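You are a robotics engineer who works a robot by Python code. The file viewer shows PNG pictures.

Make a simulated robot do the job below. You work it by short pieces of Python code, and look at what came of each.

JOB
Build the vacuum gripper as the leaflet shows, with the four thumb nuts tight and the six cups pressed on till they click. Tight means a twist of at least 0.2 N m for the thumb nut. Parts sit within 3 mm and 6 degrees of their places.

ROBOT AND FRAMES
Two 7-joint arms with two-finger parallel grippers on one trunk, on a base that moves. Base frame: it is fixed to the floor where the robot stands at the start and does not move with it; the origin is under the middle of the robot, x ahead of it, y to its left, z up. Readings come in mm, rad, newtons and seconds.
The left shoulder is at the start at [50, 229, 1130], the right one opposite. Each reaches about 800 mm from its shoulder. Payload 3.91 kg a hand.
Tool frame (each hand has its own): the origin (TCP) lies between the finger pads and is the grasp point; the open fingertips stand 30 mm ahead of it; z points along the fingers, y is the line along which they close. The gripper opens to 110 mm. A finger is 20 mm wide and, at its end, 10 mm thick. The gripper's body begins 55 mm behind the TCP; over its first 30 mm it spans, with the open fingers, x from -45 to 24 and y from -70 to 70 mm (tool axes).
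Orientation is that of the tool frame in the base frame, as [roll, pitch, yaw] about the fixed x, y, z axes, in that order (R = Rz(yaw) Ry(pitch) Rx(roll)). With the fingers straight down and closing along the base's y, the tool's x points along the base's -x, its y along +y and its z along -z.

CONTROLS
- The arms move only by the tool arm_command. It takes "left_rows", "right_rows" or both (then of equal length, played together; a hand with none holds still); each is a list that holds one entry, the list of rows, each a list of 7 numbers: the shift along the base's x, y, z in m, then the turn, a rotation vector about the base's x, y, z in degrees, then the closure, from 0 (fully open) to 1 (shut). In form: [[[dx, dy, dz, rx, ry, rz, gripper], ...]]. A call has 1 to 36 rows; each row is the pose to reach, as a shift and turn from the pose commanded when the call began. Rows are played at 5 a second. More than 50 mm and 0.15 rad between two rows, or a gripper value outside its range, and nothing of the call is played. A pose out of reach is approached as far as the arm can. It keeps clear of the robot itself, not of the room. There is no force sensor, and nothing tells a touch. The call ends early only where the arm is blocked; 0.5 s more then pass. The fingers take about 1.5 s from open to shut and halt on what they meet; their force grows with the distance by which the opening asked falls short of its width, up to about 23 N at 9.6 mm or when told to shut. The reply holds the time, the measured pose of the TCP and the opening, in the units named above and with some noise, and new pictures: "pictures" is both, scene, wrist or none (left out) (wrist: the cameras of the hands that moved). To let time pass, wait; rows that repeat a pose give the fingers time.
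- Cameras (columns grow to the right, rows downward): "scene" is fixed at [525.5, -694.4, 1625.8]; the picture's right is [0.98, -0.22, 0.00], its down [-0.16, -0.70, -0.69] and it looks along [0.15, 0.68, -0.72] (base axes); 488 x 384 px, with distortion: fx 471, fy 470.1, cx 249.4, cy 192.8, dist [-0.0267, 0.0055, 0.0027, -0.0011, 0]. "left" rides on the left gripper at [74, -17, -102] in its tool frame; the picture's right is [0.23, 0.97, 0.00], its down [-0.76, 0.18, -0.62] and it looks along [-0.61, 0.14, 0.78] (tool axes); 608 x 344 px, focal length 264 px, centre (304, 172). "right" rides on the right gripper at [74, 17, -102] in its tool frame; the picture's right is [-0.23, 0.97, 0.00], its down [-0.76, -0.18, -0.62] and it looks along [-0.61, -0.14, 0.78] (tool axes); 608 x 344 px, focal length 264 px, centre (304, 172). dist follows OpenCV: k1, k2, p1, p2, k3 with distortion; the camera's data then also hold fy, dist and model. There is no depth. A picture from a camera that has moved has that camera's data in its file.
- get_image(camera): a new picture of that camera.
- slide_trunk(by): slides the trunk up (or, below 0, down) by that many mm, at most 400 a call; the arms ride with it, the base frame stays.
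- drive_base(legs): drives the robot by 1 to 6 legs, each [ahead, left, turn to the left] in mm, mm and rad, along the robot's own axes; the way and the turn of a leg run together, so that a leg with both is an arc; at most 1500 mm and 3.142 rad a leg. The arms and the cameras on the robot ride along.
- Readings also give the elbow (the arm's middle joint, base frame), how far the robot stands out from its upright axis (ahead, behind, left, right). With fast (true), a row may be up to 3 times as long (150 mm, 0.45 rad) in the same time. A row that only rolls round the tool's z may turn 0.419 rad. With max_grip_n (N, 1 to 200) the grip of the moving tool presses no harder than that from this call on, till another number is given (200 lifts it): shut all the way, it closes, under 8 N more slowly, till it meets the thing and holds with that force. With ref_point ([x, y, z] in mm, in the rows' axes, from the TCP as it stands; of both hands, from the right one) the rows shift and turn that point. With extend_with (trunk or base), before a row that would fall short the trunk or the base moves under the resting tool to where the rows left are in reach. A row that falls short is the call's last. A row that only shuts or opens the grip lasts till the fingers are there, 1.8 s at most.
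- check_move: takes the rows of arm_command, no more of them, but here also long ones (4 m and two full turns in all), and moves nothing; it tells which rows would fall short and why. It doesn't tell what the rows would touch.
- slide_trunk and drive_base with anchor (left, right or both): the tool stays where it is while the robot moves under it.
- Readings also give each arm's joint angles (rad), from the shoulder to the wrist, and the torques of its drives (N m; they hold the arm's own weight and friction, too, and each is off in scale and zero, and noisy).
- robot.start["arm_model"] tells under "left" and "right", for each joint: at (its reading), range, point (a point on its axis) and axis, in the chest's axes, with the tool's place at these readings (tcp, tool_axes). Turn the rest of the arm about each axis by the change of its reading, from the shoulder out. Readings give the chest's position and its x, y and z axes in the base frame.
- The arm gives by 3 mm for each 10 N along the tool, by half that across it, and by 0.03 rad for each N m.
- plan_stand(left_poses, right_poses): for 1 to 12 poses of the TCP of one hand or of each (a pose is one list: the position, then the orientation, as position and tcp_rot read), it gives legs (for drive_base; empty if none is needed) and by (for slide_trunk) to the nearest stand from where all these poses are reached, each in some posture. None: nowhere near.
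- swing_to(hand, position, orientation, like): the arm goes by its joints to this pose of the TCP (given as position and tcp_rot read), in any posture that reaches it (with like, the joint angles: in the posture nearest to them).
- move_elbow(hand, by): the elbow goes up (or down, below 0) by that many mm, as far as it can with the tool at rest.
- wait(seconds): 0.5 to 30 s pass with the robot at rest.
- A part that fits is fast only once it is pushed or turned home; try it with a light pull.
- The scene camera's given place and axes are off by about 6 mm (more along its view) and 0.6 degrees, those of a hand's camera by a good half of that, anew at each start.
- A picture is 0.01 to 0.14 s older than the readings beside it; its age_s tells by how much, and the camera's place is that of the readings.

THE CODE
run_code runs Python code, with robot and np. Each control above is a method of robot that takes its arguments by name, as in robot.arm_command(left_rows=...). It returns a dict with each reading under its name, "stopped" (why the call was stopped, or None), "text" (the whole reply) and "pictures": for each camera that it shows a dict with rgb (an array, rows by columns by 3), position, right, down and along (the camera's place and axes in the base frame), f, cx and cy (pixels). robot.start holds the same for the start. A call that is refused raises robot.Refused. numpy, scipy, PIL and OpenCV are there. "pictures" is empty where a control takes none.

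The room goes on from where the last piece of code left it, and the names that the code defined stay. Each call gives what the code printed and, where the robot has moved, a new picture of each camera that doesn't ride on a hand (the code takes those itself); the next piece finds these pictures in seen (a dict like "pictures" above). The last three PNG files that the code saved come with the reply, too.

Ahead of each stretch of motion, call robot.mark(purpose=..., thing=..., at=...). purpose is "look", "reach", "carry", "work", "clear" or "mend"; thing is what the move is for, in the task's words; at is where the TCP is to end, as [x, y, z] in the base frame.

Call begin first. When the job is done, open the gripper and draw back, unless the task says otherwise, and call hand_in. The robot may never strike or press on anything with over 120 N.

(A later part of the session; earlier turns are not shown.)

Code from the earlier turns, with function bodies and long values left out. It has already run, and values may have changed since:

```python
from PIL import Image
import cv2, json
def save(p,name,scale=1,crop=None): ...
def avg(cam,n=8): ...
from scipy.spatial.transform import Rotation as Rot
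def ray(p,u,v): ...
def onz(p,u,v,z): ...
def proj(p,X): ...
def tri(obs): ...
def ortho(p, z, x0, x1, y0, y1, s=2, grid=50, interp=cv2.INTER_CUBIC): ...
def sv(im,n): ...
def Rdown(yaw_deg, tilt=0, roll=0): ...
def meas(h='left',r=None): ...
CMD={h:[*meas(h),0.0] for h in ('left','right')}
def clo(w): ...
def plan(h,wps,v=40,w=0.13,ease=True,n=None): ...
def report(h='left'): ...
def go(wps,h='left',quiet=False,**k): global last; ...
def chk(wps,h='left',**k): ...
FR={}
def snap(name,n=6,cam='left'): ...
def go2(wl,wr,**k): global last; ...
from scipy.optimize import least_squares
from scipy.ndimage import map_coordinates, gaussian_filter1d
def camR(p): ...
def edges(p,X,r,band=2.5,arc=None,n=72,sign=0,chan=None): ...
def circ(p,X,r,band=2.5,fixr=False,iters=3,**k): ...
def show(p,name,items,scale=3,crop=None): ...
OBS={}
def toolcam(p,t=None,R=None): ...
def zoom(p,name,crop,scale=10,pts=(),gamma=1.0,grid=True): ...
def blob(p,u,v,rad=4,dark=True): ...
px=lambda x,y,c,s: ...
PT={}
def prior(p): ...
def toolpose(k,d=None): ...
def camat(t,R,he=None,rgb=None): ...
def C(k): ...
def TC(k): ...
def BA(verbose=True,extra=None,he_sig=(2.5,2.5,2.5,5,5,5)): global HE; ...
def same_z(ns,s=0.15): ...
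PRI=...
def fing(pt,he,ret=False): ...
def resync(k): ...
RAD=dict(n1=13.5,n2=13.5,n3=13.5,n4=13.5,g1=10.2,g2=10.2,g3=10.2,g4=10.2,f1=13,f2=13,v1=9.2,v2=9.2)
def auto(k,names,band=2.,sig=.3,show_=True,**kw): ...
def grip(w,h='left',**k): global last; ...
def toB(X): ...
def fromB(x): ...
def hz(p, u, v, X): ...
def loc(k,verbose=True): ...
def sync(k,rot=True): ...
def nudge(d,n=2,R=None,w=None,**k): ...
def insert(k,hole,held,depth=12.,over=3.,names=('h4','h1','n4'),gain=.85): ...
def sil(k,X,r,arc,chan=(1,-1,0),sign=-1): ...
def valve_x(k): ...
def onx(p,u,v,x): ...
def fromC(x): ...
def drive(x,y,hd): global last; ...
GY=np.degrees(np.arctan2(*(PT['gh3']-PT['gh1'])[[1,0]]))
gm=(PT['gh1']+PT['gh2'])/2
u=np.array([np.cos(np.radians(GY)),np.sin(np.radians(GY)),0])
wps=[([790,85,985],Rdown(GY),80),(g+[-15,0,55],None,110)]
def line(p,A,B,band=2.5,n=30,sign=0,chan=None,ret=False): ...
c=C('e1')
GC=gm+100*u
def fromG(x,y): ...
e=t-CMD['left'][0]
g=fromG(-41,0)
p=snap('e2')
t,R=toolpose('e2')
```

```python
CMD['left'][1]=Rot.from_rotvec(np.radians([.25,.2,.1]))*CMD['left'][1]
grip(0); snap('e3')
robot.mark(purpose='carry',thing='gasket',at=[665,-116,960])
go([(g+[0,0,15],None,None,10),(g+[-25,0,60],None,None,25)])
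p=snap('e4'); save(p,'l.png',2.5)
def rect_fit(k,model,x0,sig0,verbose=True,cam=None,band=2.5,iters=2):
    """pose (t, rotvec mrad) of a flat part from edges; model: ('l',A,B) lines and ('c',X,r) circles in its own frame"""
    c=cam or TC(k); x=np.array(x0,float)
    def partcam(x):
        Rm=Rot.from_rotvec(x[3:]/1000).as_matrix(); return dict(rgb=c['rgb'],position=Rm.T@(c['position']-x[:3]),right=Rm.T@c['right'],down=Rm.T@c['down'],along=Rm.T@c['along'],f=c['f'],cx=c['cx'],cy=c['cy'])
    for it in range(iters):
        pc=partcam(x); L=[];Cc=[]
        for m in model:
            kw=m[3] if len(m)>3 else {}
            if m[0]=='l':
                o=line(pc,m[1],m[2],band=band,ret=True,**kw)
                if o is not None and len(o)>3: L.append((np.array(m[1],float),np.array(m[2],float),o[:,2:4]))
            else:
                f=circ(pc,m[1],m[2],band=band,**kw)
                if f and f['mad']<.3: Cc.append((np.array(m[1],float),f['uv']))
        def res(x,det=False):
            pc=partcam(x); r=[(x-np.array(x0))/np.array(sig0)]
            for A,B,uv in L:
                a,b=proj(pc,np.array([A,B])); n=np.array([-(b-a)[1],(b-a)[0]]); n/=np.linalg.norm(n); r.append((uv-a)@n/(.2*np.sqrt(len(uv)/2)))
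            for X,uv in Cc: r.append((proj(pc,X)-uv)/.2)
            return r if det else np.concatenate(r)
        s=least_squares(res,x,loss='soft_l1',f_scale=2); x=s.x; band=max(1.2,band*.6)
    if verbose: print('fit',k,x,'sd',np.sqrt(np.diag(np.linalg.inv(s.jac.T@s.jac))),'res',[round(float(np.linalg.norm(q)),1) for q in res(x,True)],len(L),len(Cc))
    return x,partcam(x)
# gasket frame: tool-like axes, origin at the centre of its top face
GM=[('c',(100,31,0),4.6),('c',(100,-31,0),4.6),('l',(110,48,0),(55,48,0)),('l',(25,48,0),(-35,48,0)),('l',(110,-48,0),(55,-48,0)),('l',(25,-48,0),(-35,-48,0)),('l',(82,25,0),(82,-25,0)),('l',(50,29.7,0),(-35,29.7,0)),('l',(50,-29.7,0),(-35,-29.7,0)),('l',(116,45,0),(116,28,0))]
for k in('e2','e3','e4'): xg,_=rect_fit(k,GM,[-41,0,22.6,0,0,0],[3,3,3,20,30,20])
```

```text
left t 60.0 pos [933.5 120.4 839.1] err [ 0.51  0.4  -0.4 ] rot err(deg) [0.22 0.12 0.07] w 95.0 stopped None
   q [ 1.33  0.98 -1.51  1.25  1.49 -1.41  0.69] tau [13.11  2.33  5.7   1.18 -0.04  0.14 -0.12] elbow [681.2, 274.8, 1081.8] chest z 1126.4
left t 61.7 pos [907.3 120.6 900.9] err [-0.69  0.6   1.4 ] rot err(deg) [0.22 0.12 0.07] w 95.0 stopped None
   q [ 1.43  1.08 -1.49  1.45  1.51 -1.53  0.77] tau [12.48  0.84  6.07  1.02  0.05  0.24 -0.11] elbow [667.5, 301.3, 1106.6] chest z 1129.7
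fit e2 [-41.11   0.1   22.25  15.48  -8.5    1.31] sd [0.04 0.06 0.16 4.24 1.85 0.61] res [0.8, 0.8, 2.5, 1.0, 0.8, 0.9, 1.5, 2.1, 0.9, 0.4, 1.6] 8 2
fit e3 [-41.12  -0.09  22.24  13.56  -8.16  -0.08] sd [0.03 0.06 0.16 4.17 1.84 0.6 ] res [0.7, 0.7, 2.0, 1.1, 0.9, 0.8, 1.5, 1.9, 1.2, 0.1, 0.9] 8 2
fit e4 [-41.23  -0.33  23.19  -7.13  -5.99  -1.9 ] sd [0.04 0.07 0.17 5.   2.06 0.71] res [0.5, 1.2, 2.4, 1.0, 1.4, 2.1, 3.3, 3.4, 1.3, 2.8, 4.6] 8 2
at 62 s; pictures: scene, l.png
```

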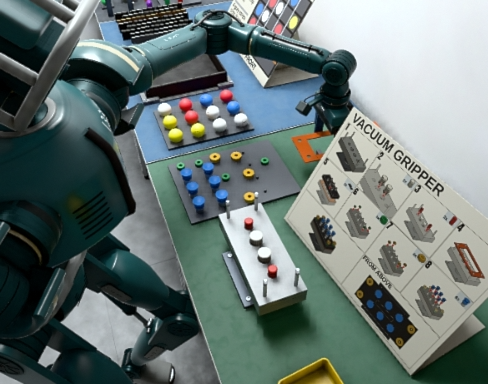

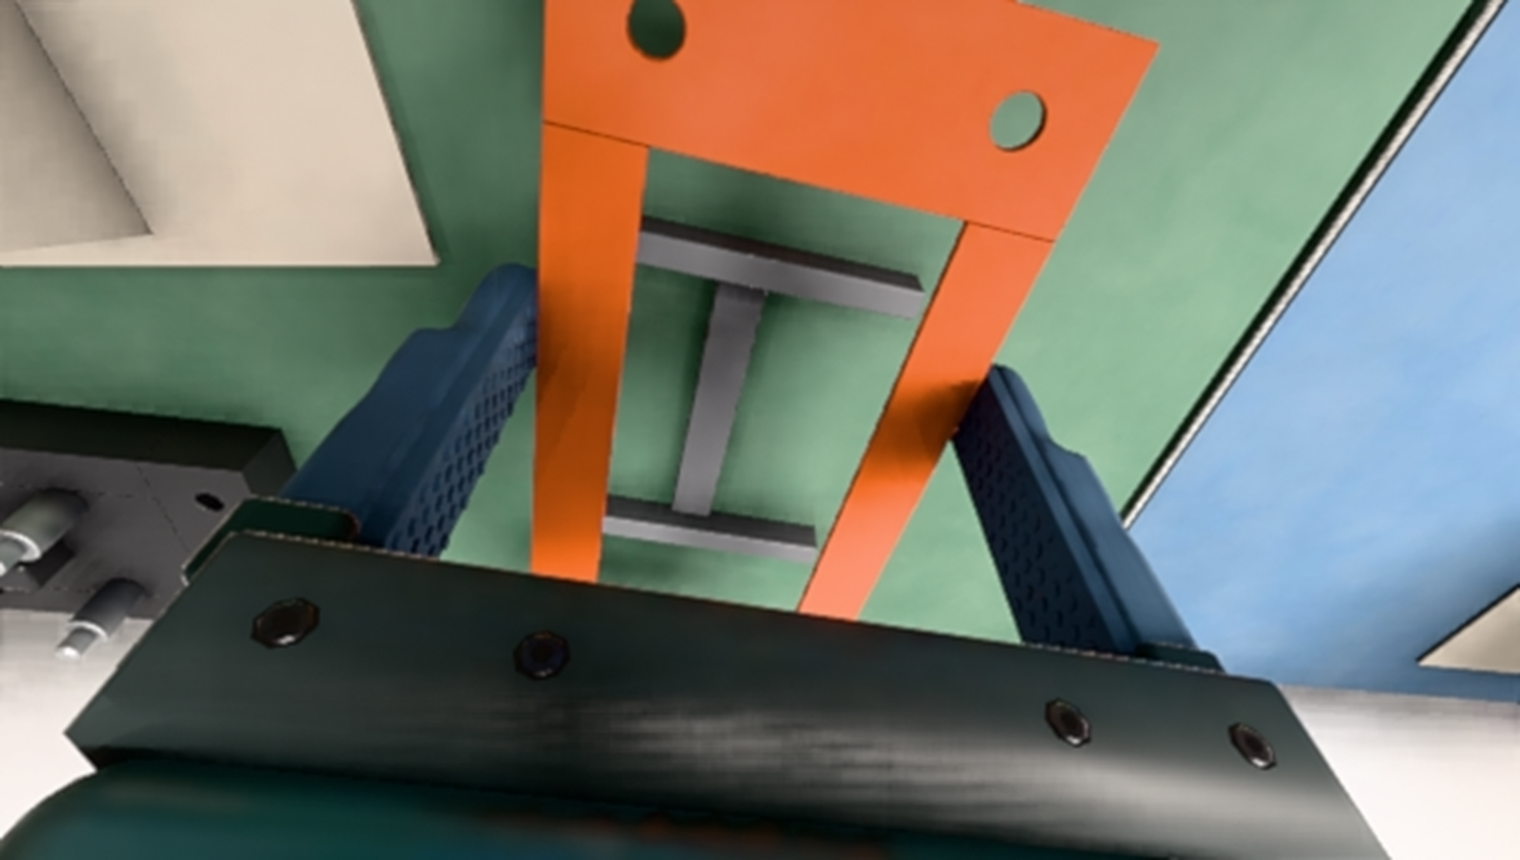

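```python
ST={'A':(-31,100),'B':(31,100),'C':(-31,-100),'D':(31,-100)}
tiles=[]
for k,ns in dict(a4='ABCD',c4='BCD',d3='A',d4='A',e0='B',b3='ABCD',a5='ABCD',L1='BD').items():
    c=C(k)
    for n in ns:
        X=fromB([*ST[n],52]); uv=proj(c,X)
        if not(10<uv[0]<598 and 10<uv[1]<235): continue
        x0,y0=int(uv[0])-15,int(uv[1])-15
        if x0<0 or y0<0: continue
        show(c,'t.tmp.png',[(X,3.5),(X-[0,0,1],4,(0,255,0))],8,(x0,y0,x0+30,y0+30)); im=np.array(Image.open('t.tmp.png'))
        cv2.putText(im,k+n,(3,14),0,.5,(255,255,0),1); tiles.append(im)
def mosaic(tiles,name,nc=6):
    tiles=list(tiles)
    while len(tiles)%nc: tiles.append(np.zeros_like(tiles[0]))
    sv(np.vstack([np.hstack(tiles[i:i+nc]) for i in range(0,len(tiles),nc)]),name)
import os; os.remove('t.tmp.png'); mosaic(tiles,'l.png')
for k in('a4','c4','d3','e0'):
    c=C(k); print(k,'near',line(c,fromB([-48,-110,0]),fromB([-48,110,0])),'far',line(c,fromB([48,-110,0]),fromB([48,110,0])),'left',line(c,fromB([-45,116,0]),fromB([45,116,0])),'right',line(c,fromB([-45,-116,0]),fromB([45,-116,0])))
```

```text
a4 near (array([ 0.35, -0.01]), 0.05, 28) far (array([ 0.36, -0.56]), 0.21, 30) left (array([0.41, 0.1 ]), 0.06, 30) right (array([ 0.13, -0.14]), 0.09, 30)
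c4 near (array([ 0.22, -0.18]), 0.04, 30) far (array([ 0.38, -0.06]), 0.42, 30) left (array([ 0.32, -0.42]), 0.23, 29) right (array([0.28, 0.23]), 0.08, 30)
d3 near (array([-0., -0.]), 0.05, 15) far (array([ 0.1 , -0.32]), 0.1, 30) left (array([0.31, 0.13]), 0.1, 30) right (array([15.16, -2.51]), 0.24, 6)
e0 near None far (array([0.63, 0.21]), 0.05, 30) left (array([0.53, 0.24]), 0.08, 10) right None
at 62 s; pictures: l.png
```

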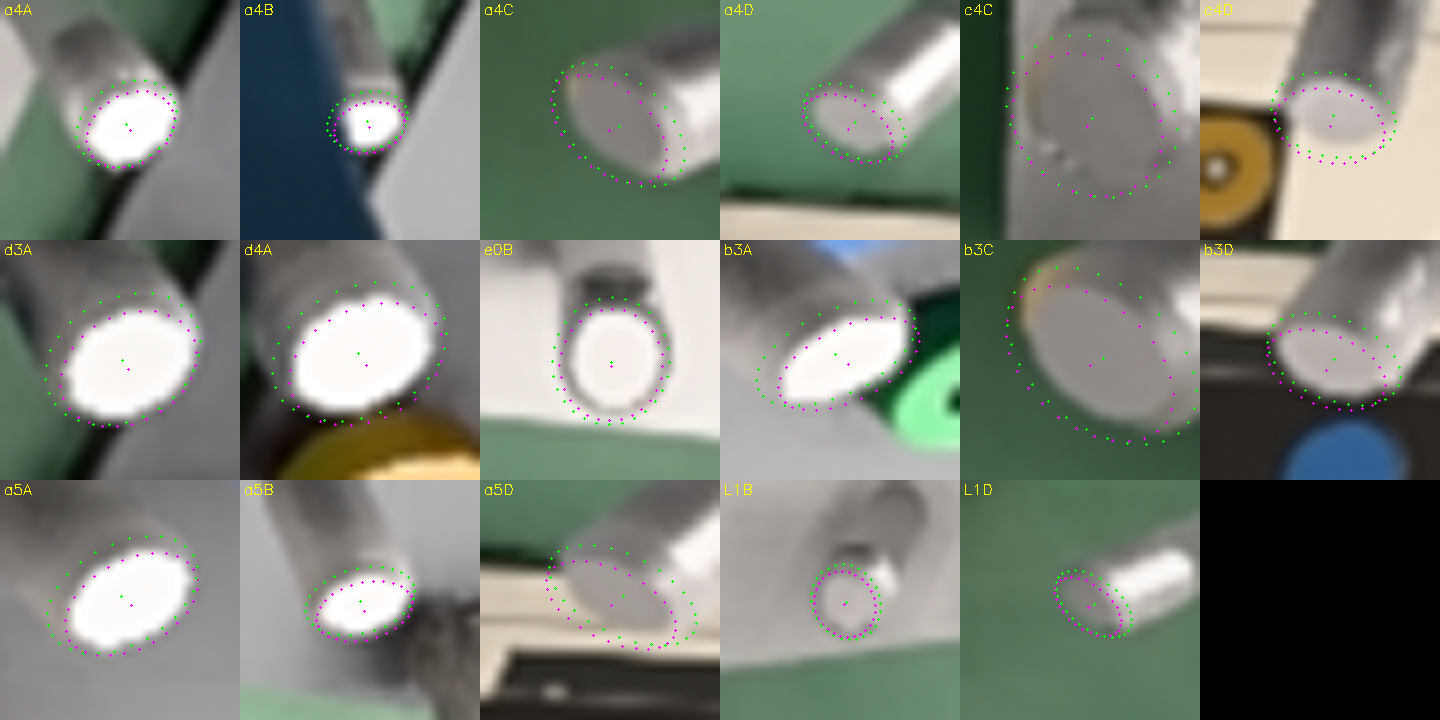

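```python
for n in ST: PT['s'+n]=fromB([*ST[n],51.4]); RAD['s'+n]=3.3
for k,ns in dict(a4='ABD',d3='A',d4='A',e0='B',b3='A',a5='AB').items():
    for n in ns:
        f=circ(C(k),PT['s'+n],3.3,band=1.0,sign=-1); 
        if f and f['mad']<.15: OBS[k,'s'+n]=(f['uv'],.4)
OBS['a4','sC']=(np.array([77.7,50.3]),.6); OBS['b3','sC']=(proj(C('b3'),fromB([-31,-100,52]))+[1.3,-1.6],.8)
OBS['c4','sD']=(proj(C('c4'),fromB([31,-100,52]))+[.8,-1.4],.6);OBS['L1','sD']=(np.array([56.5,70]),.7);OBS['L1','sB']=(np.array([257.7,44.5]),.5)
PRI.append(same_z(['sA','sB','sC','sD'],.1))
BA(False)
BC=np.mean([PT[n] for n in('h1','h2','h3','h4')],0); BY=8.1; RB=Rdown(BY); print(BC,[toB(PT['s'+n]) for n in ST])
RG=Rdown(BY-90); hg=np.array([-41.1,-.2,22.6])
tg=fromB([0,0,51.4+3+6])-RG.apply(hg); print(tg)
wps=[([790,95,975],Rdown(-5)),([700,0,995],Rdown(-50)),(tg+[0,0,30],RG),(tg,None,None,10)]
chk(wps)
```

```text
HE [ 3.83 -1.08  4.3   0.9  -3.76  0.09] sd [0.5  0.23 1.1  0.86 1.17 0.76] cost 78.1 dof 264
[ 670.91 -157.24  880.09] [array([-31.24, 100.03,  51.5 ]), array([ 30.58, 100.25,  51.49]), array([-31.4 , -99.87,  51.5 ]), array([ 30.68, -99.85,  51.51])]
[ 665.31 -116.53  963.09]
19 rows: every row is in reach
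at 62 s; pictures: scene
```

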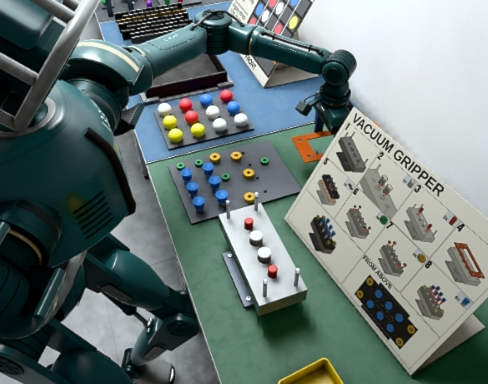

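```python
print(onz(C('c4'),150/2.5,449/2.5,804),onz(C('a4'),45/2.5,375/2.5,804))
LA=np.array([761.2,-29.3,804]); LB=onz(C('c4'),150/2.5,449/2.5,804); Le=(LB-LA)/np.linalg.norm(LB-LA); LW=np.linalg.norm(LB-LA); Ln=np.array([-Le[1],Le[0],0])
Lu=Ln*.5+np.array([0,0,.866]); LH=300; print(LW,Le,LA+LH*Lu)
def dleaf(P):
    P=np.atleast_2d(P)-LA; a=np.clip(P@Le,0,LW); b=np.clip(P@Lu,0,LH)
    d1=np.linalg.norm(P-np.outer(a,Le)-np.outer(b,Lu),axis=1)
    # the prop behind it: a wedge, 84 mm in from each side
    a=P@Le; n=P@Ln; z=P[:,2]
    dx=np.maximum(np.maximum(80-a,a-(LW-80)),0); dn=np.maximum(n-185,0); dz=np.maximum(z-np.minimum(n*1.732,260),0)*.5
    return np.minimum(d1,np.sqrt(dx**2+dn**2+dz**2))
def poses(wps,**k):
    rows,_=plan('left',wps,**k); p0,R0_,_=CMD['left']
    return [(p0+1000*np.array(r[:3]),Rot.from_rotvec(np.radians(r[3:6]))*R0_) for r in rows]
def box(x0,x1,y0,y1,z0,z1,n=5): return np.array([[x,y,z] for x in np.linspace(x0,x1,n) for y in np.linspace(y0,y1,n) for z in np.linspace(z0,z1,n)])
HAND=np.vstack([box(-45,24,-70,70,-85,-55),box(-58,45,-58,58,-200,-85),box(55,100,-40,5,-125,-80),box(-10,10,-65,65,-55,30)])
gpts=box(-157,75,-48,48,22,26)
wps=[([770,105,965],Rdown(0)),([670,40,995],Rdown(-35)),([660,-60,998],Rdown(-70)),(tg+[0,0,28],RG),(tg,None,None,10)]
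print([int(dleaf(t+R.apply(np.vstack([gpts,HAND]))).min()) for t,R in poses(wps)]); chk(wps)
```

```text
[ 881.77 -433.65  804.  ] [ 881.42 -432.39  804.  ]
421.9407494173852 [ 0.29 -0.96  0.  ] [ 904.95   13.56 1063.8 ]
[46, 41, 36, 44, 59, 32, 12, 4, 16, 29, 47, 67, 88, 111, 118, 121, 119, 114, 110, 108]
20 rows: every row is in reach
at 62 s; pictures: scene
```

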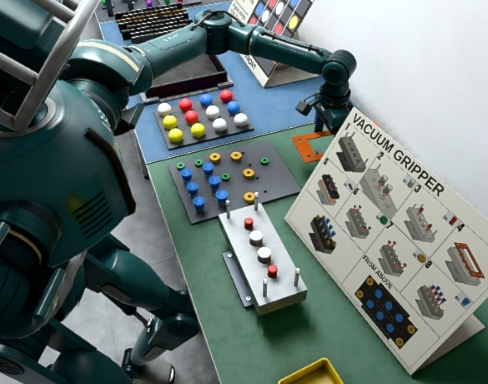

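```python
wps=[([760,112,975],Rdown(3)),([680,85,995],Rdown(-10)),([645,10,998],Rdown(-45)),([655,-80,998],Rdown(-75)),(tg+[0,0,28],RG),(tg,None,None,10)]
cl=[int(dleaf(t+R.apply(np.vstack([gpts,HAND]))).min()) for t,R in poses(wps)]; print(cl); rr=chk(wps)
if min(cl)>25 and 'every row' in rr['text']:
    go(wps); p=snap('e5'); save(p,'l.png',2.5)
```

```text
[46, 43, 41, 50, 74, 55, 24, 31, 35, 30, 44, 65, 83, 101, 120, 125, 123, 119, 114, 110, 108]
21 rows: every row is in reach
at 62 s; pictures: scene
```

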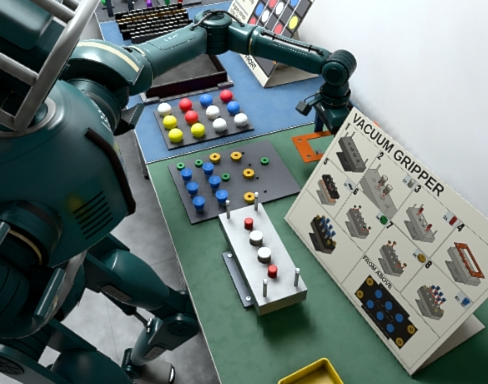

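```python
wps=[([760,115,980],Rdown(3)),([670,90,1000],Rdown(-5)),([640,15,1000],Rdown(-42)),([655,-80,998],Rdown(-75)),(tg+[0,0,28],RG),(tg,None,None,10)]
cl=[int(dleaf(t+R.apply(np.vstack([gpts,HAND]))).min()) for t,R in poses(wps)]; print(cl); rr=chk(wps)
if min(cl)>25 and 'every row' in rr['text']:
    go(wps); p=snap('e5'); save(p,'l.png',2.5)
```

```text
[46, 44, 42, 52, 76, 65, 42, 38, 43, 44, 40, 53, 71, 87, 103, 121, 125, 123, 119, 114, 110, 108]
22 rows: every row is in reach
left t 66.4 pos [ 665.6 -117.2  962.9] err [ 0.29 -0.67 -0.19] rot err(deg) [-0.16 -0.11  0.11] w 95.0 stopped None
   q [ 1.53  0.63 -1.44  2.14  1.6  -1.68  0.43] tau [12.22  0.77  5.45  1.21 -0.04  0.23 -0.06] elbow [728.5, 173.3, 1118.7] chest z 1126.7
at 66 s; pictures: scene, l.png
```

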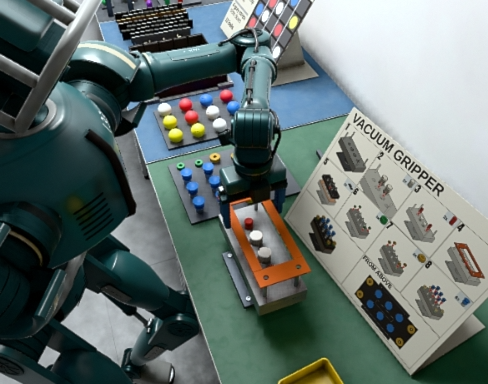

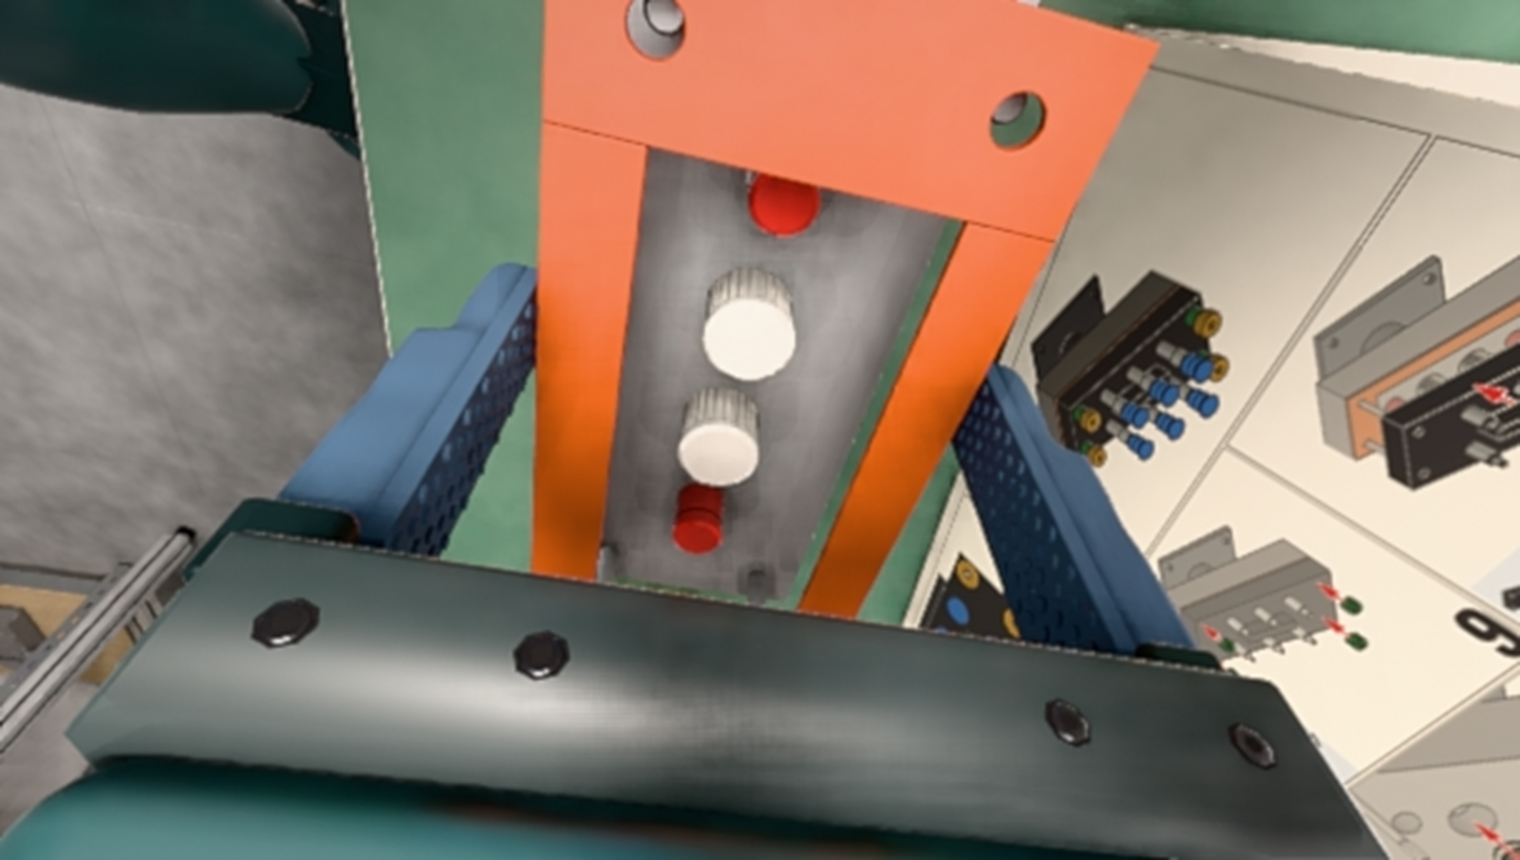

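```python
c=C('e5')
tiles=[]
for n in 'AB':
    X=PT['s'+n]; uv=proj(c,X); x0,y0=int(uv[0])-20,max(int(uv[1])-20,0)
    show(c,'t.tmp.png',[(X,3.3),(X-[0,0,1],3.8,(0,255,0))],16,(x0,y0,x0+40,y0+40)); tiles.append(np.array(Image.open('t.tmp.png'))); print(n,uv,x0,y0)
os.remove('t.tmp.png'); mosaic(tiles,'l.png',2)
print('far edge',line(c,fromB([48,40,0]),fromB([48,-110,0])))
for n in('h2','h3'):
    f=circ(c,PT[n]+[0,0,19.5],12.3,band=1.5); print(n,toB(f['X']),f['r'],f['mad'])
xg,_=rect_fit('e5',GM[:7]+GM[9:],[-41,0,22.6,0,0,0],[3,3,3,20,30,20])
t,R=toolpose('e5'); Rg=Rot.from_rotvec(xg[3:]/1000)
print([toB(t+R.apply(xg[:3]+Rg.apply([a,b,0]))) for a in(100,-100) for b in(-31,31)])
```

```text
A [263.14   4.84] 243 0
B [400.49  41.4 ] 380 21
far edge (array([0.37, 0.16]), 0.17, 30)
h2 [ 0.84 23.19 19.49] 12.989049656545214 0.0879577696580647
h3 [  0.47 -20.97  19.5 ] 13.106558630512351 0.13852734856515342
fit e5 [-40.88  -0.01  22.91  19.04   1.36  -0.8 ] sd [0.04 0.08 0.19 4.79 2.06 0.68] res [1.0, 1.8, 0.9, 1.6, 1.1, 1.3, 0.7, 0.9, 1.3] 6 2
[array([-30.5 ,  99.36,  60.44]), array([31.49, 99.48, 59.39]), array([ -30.12, -100.64,   60.51]), array([  31.87, -100.52,   59.46])]
at 66 s; pictures: l.png
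```

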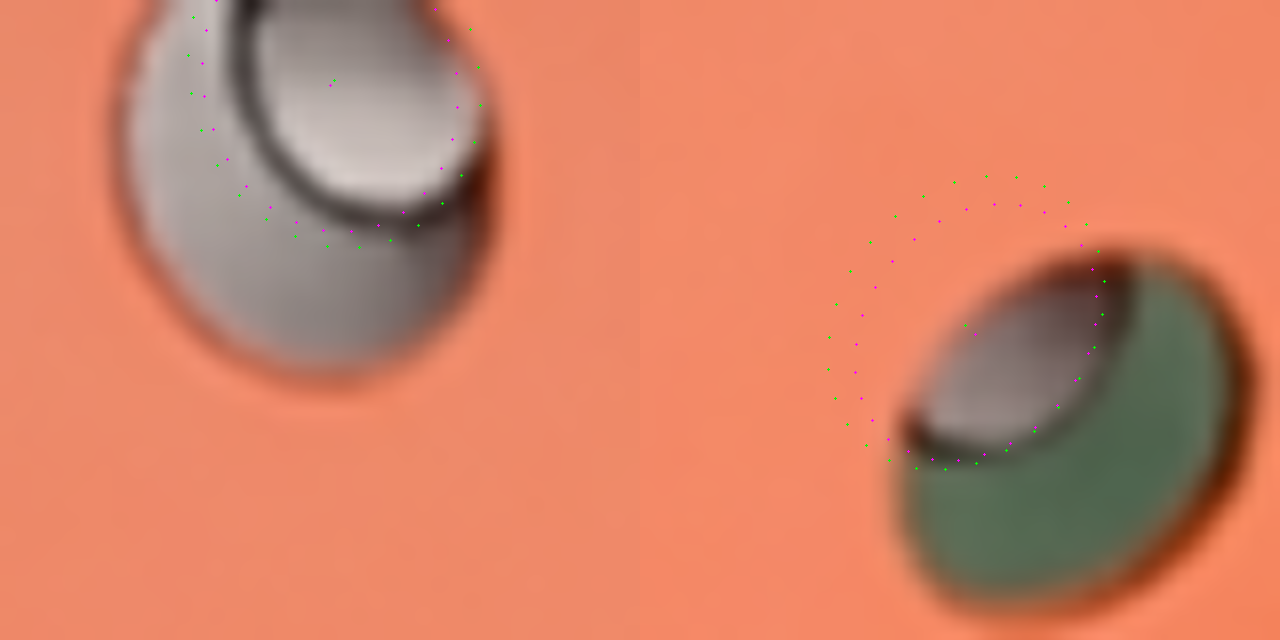

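```python
for n,arc in (('A',(170,320)),('B',(260,370))):
    f=circ(c,PT['s'+n]+[.8,.6,-1],3.8,band=.9,arc=arc,fixr=True,sign=1); print(n,toB(f['X']),f['mad'],f['n']); OBS['e5','s'+n]=(proj(c,f['X']+[0,0,1]),.4)
    f=circ(c,PT['s'+n]+[.8,.6,0],3.2,band=.9,arc=arc,fixr=True,sign=-1); print(n,toB(f['X']),f['mad'],f['n'])
loc('e5'); c=C('e5')
print('far edge',line(c,fromB([48,40,0]),fromB([48,-110,0])))
for n in('h2','h3'):
    f=circ(c,PT[n]+[0,0,19.5],12.3,band=1.5); print(n,toB(f['X']),f['r'],f['mad'])
t,R=toolpose('e5')
print([toB(t+R.apply(xg[:3]+Rg.apply([a,b,0]))) for a in(100,-100) for b in(-31,31)]); print([toB(PT['s'+n]) for n in ST])
```

```text
A [-30.31 100.48  50.5 ] 0.045854084410585916 63
A [-30.06 100.88  51.5 ] 0.04077503601002884 62
B [ 31.74 100.39  50.49] 0.06352522305317594 72
B [ 31.15 100.83  51.49] 0.046829056636541466 72
loc e5 [-0.83 -0.45 -0.23 -0.16  0.21  0.7 ] res px [-0.1  0.3 -0.1 -0.4]
far edge (array([-0.61, -0.71]), 0.16, 30)
h2 [-0.07 22.98 19.49] 12.971415232567157 0.08760204645906336
h3 [ -0.4  -21.11  19.5 ] 13.09702929043915 0.12112221324706267
[array([-31.43,  99.01,  60.21]), array([30.56, 99.17, 59.15]), array([ -30.91, -100.99,   60.3 ]), array([  31.08, -100.83,   59.24])]
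[array([-31.24, 100.03,  51.5 ]), array([ 30.58, 100.25,  51.49]), array([-31.4 , -99.87,  51.5 ]), array([ 30.68, -99.85,  51.51])]
at 66 s; pictures: none, as the robot has not moved
```

```python
RBz=Rot.from_euler('z',BY,degrees=True)
def trim(dB,dyaw=0,about=None,n=2,**k):
    p0,R0_,_=CMD['left']; dR=Rot.from_euler('z',dyaw,degrees=True); a=p0 if about is None else np.array(about)
    return go([(a+dR.apply(p0-a)+RBz.apply(dB),dR*R0_)],n=n,**k)
trim([0,.9,-4],-.13,fromB([0,100,0]),n=3)
def gstate(k):
    snap(k); c=C(k)
    xg,_=rect_fit(k,GM[:7]+GM[9:],[-41,0,22.6,0,0,0],[3,3,3,20,30,20])
    tiles=[]
    for n in 'AB':
        X=PT['s'+n]; uv=proj(c,X); x0,y0=int(uv[0])-20,max(int(uv[1])-20,0)
        show(c,'t.tmp.png',[(X,3.3),(X-[0,0,1],3.8,(0,255,0))],16,(x0,y0,x0+40,y0+40)); tiles.append(np.array(Image.open('t.tmp.png')))
    os.remove('t.tmp.png'); mosaic(tiles,'l.png',2); return xg
xg=gstate('e6'); c=C('e6')
for n,arc in (('A',(170,320)),('B',(250,380))):
    f=circ(c,PT['s'+n]+[.8,.6,0],3.2,band=1.,arc=arc,fixr=True,sign=-1); print(n,toB(f['X']),f['mad'],f['n']); OBS['e6','s'+n]=(f['uv'],.4)
loc('e6'); c=C('e6'); print('far edge',line(c,fromB([48,40,0]),fromB([48,-110,0])))
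t,R=toolpose('e6'); Rg=Rot.from_rotvec(xg[3:]/1000)
print([toB(t+R.apply(xg[:3]+Rg.apply([a,b,0]))) for a in(100,-100) for b in(-31,31)])
```

```text
left t 67.3 pos [ 664.3 -115.4  959. ] err [-0.75  0.25 -0.09] rot err(deg) [-0.04 -0.1   0.24] w 95.0 stopped None
   q [ 1.52  0.64 -1.44  2.14  1.59 -1.68  0.43] tau [11.7   0.83  5.56  1.01 -0.02  0.27 -0.12] elbow [728.7, 175.3, 1118.1] chest z 1126.7
fit e6 [-40.87   0.02  22.98  16.49   4.01  -2.3 ] sd [0.04 0.1  0.19 5.18 2.05 0.72] res [0.9, 2.2, 1.0, 1.7, 1.5, 1.7, 4.7, 0.5, 5.1] 6 2
A [-30.42 100.89  51.5 ] 0.04573068446199434 72
B [ 30.97 100.85  51.49] 0.04653679603530181 72
loc e6 [-0.5  -0.71  0.45  0.04  0.13  0.6 ] res px [-0.4  0.3  0.2 -0.1]
far edge (array([1.83, 1.97]), 0.04, 30)
[array([-32.25, 100.08,  56.99]), array([ 29.74, 100.36,  56.08]), array([-31.38, -99.91,  56.32]), array([ 30.61, -99.64,  55.4 ])]
at 67 s; pictures: scene, l.png
```

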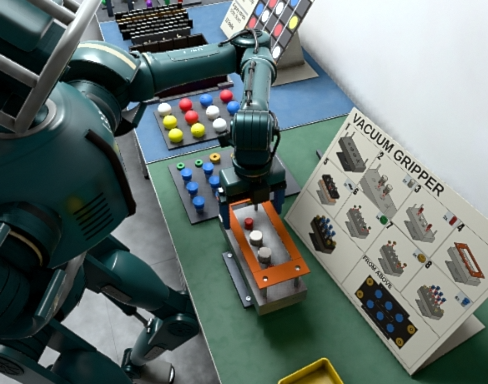

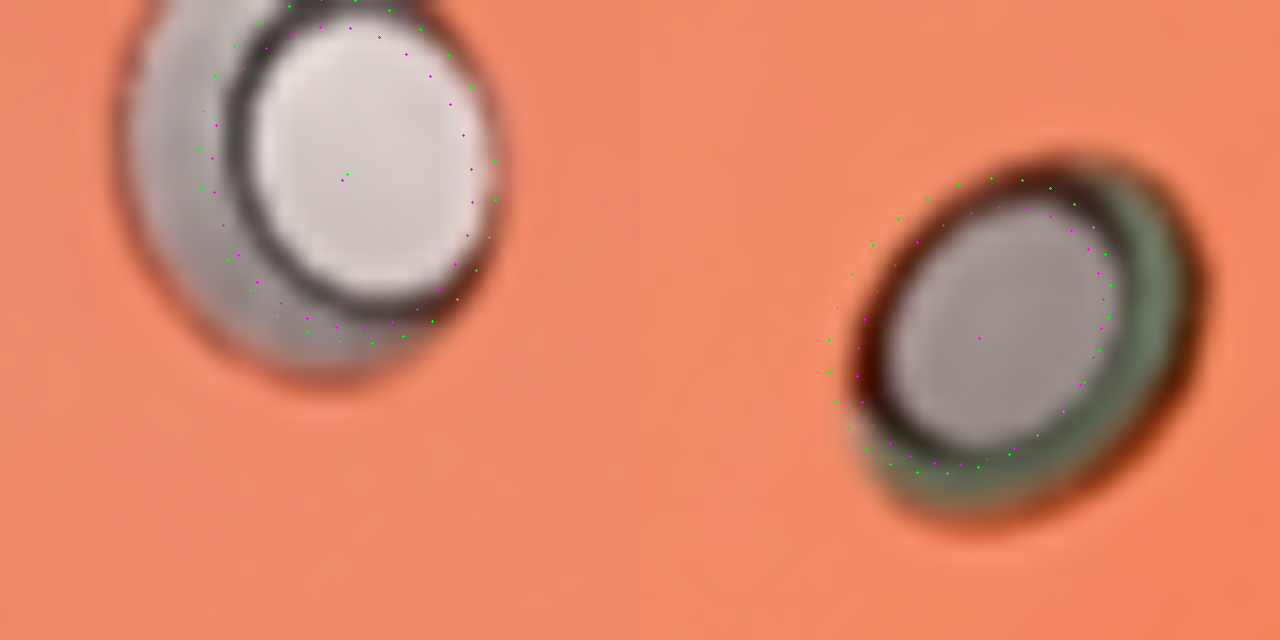

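```python
p0,R0_,_=CMD['left']; dR=Rot.from_euler('z',-.15,degrees=True); a=fromB([0,100,0]); p1=a+dR.apply(p0-a)+RBz.apply([.7,0,0])
go([(p1+[0,0,-.7],dR*R0_,None,.5),(p1+[0,0,-10],None,None,3)],ease=False)
xg=gstate('e7'); save(FR['e7'],'l2.png',2)
```

```text
left t 68.6 pos [ 666.  -114.7  949.6] err [0.4  0.88 0.51] rot err(deg) [ 0.02 -0.15 -0.07] w 95.0 stopped None
   q [ 1.51  0.64 -1.46  2.14  1.57 -1.66  0.41] tau [11.72  0.27  5.08  1.52  0.    0.14 -0.12] elbow [727.4, 175.1, 1111.9] chest z 1126.7
fit e7 [-41.01  -0.42  23.53 -12.99   5.22  -3.62] sd [0.04 0.12 0.19 6.44 2.19 0.77] res [0.8, 2.4, 1.3, 2.7, 2.0, 1.7, 4.4, 10.2, 19.4] 6 2
at 69 s; pictures: scene, l.png, l2.png
```

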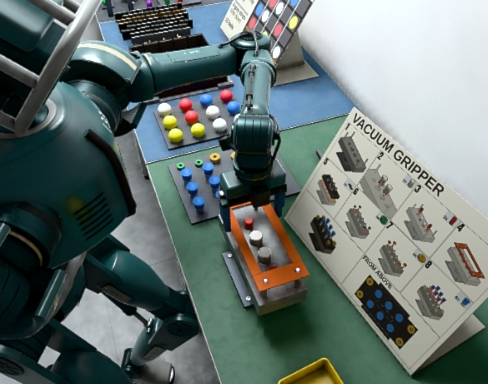

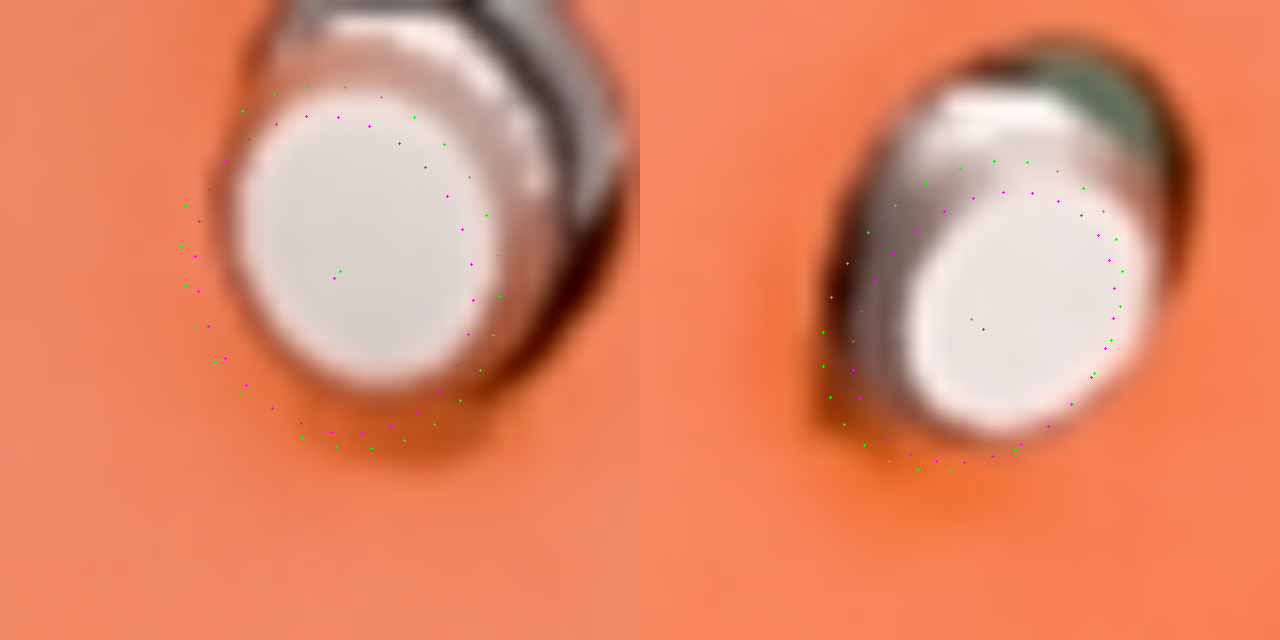

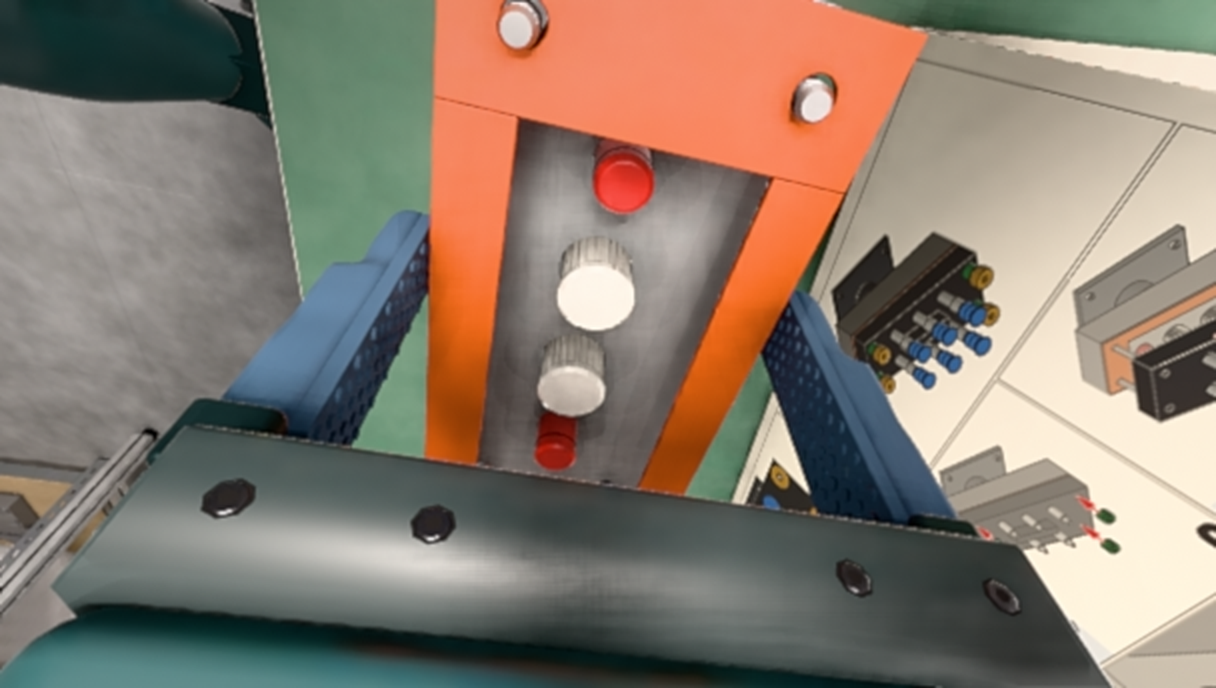

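```python
s=avg('scene',4); zoom(s,'s.png',(215,190,320,320),8,grid=False)
robot.mark(purpose='work',thing='gasket',at=[665.5,-115.5,911])
c0=CMD['left'][0]; go([([c0[0]-.1,c0[1]-.2,928],)],v=7)
zoom(avg('scene',4),'s2.png',(215,190,320,320),8,grid=False); p=snap('e8'); save(p,'l2.png',2)
```

```text
left t 69.9 pos [ 664.4 -116.3  927. ] err [-1.1  -0.52 -1.  ] rot err(deg) [ 0.02 -0.15 -0.07] w 95.0 stopped None
   q [ 1.49  0.64 -1.51  2.14  1.51 -1.61  0.41] tau [11.87  0.19  5.74  1.18 -0.05  0.2  -0.01] elbow [727.2, 176.9, 1107.7] chest z 1127.1
at 70 s; pictures: scene, s.png, s2.png, l2.png
```

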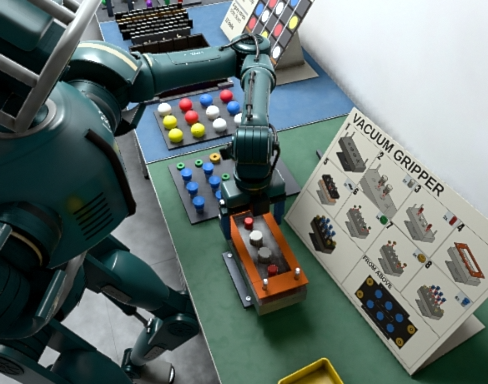

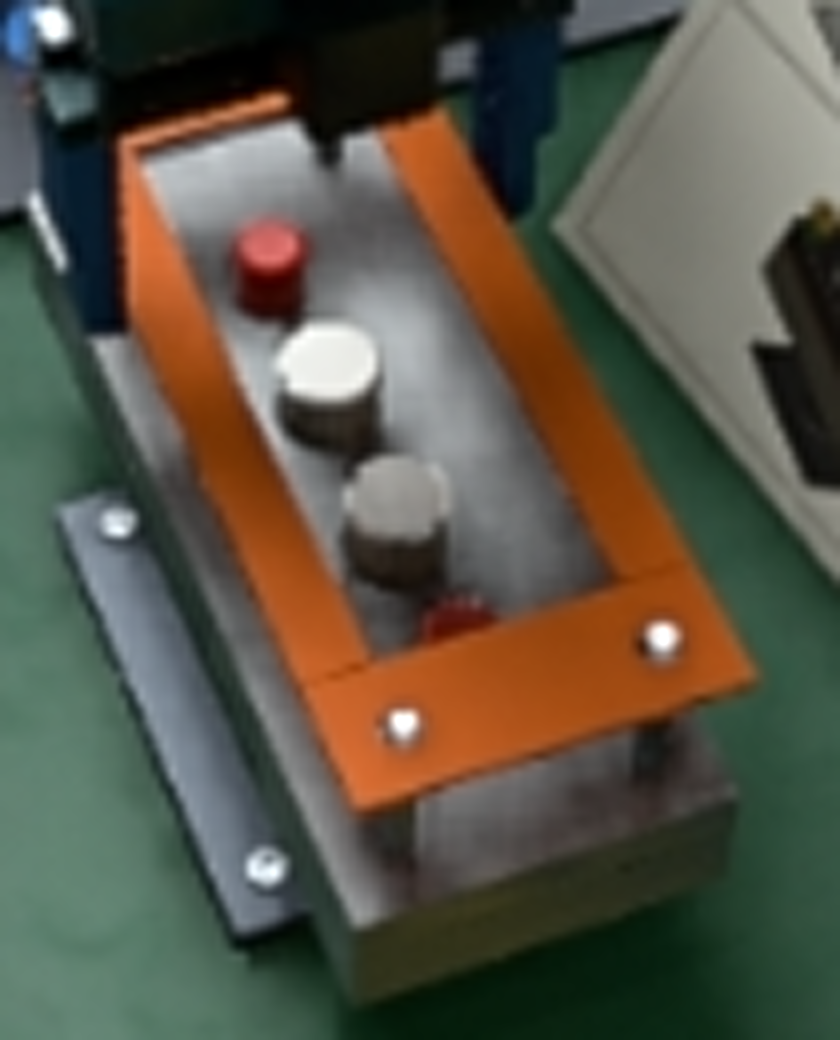

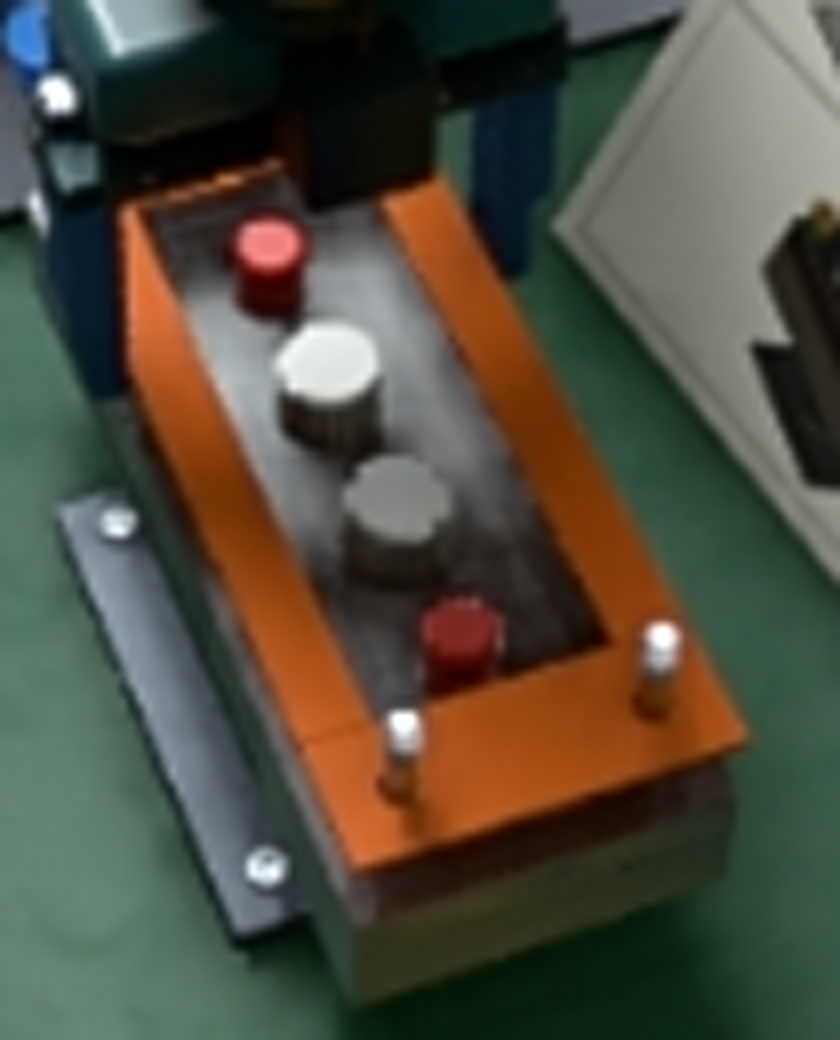

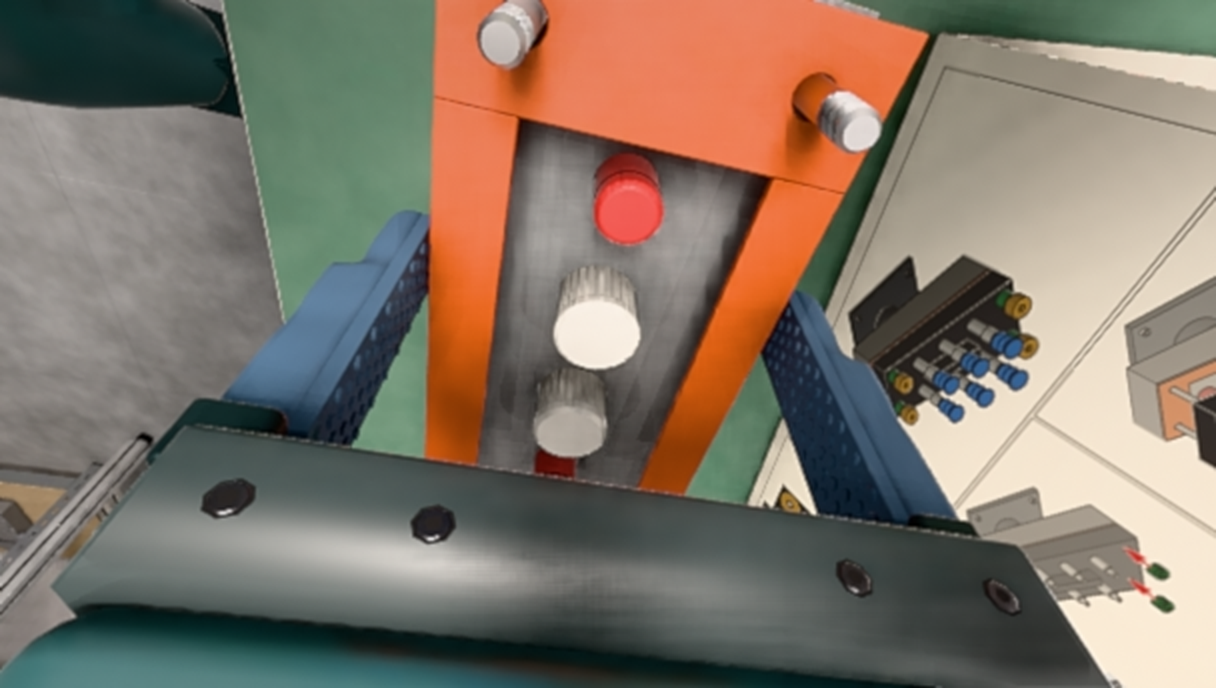

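```python
c0=CMD['left'][0]; go([([c0[0]+.3,c0[1],908],)],v=6)
snap('e9')
robot.mark(purpose='clear',thing='gasket',at=[665,-115,985])
grip(108); p=snap('e10'); c=C('e10'); save(p,'l2.png',2)
zoom(avg('scene',4),'s2.png',(215,190,320,320),8,grid=False)
for n in 'AB':
    f=circ(c,PT['s'+n]+[.8,.6,0],3.2,band=1.3,fixr=True,sign=-1); print(n,toB(f['X']),f['mad'],f['n']); OBS['e10','s'+n]=(f['uv'],.4)
loc('e10'); t,R=toolpose('e10')
xg,_=rect_fit('e10',GM[2:7]+GM[9:],[-41,0,24,0,0,0],[3,3,3,5,5,20]); print(toB(t+R.apply(xg[:3])))
```

```text
left t 71.1 pos [ 665.9 -116.6  909.8] err [ 0.1  -0.82  1.8 ] rot err(deg) [-0.11 -0.05 -0.07] w 95.0 stopped None
   q [ 1.45  0.64 -1.54  2.14  1.47 -1.59  0.41] tau [ 9.46 -0.87  4.34  1.21 -0.09  0.35 -0.15] elbow [727.0, 178.3, 1096.8] chest z 1127.2
left t 72.0 pos [ 664.5 -116.2  907.9] err [-1.3  -0.42 -0.1 ] rot err(deg) [ 0.   -0.03 -0.07] w 107.9 stopped None
   q [ 1.45  0.64 -1.54  2.14  1.46 -1.59  0.41] tau [11.62 -0.03  5.79  1.52 -0.06  0.16 -0.14] elbow [729.0, 175.9, 1094.6] chest z 1127.1
A [-30.82 101.22  51.5 ] 0.08811978740102601 69
B [ 30.63 101.2   51.49] 0.10575845876446399 71
loc e10 [-0.12 -0.98  0.41  0.2   0.17  0.88] res px [-0.2  0.4  0.1 -0.3]
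fit e10 [-40.05   0.97  24.36  35.47  10.79  -2.13] sd [0.06 0.15 0.28 9.98 2.31 0.95] res [7.4, 1.7, 1.9, 2.9, 1.9, 7.4, 4.8] 6 0
[0.4  0.2  3.65]
at 72 s; pictures: scene, l2.png, s2.png
```

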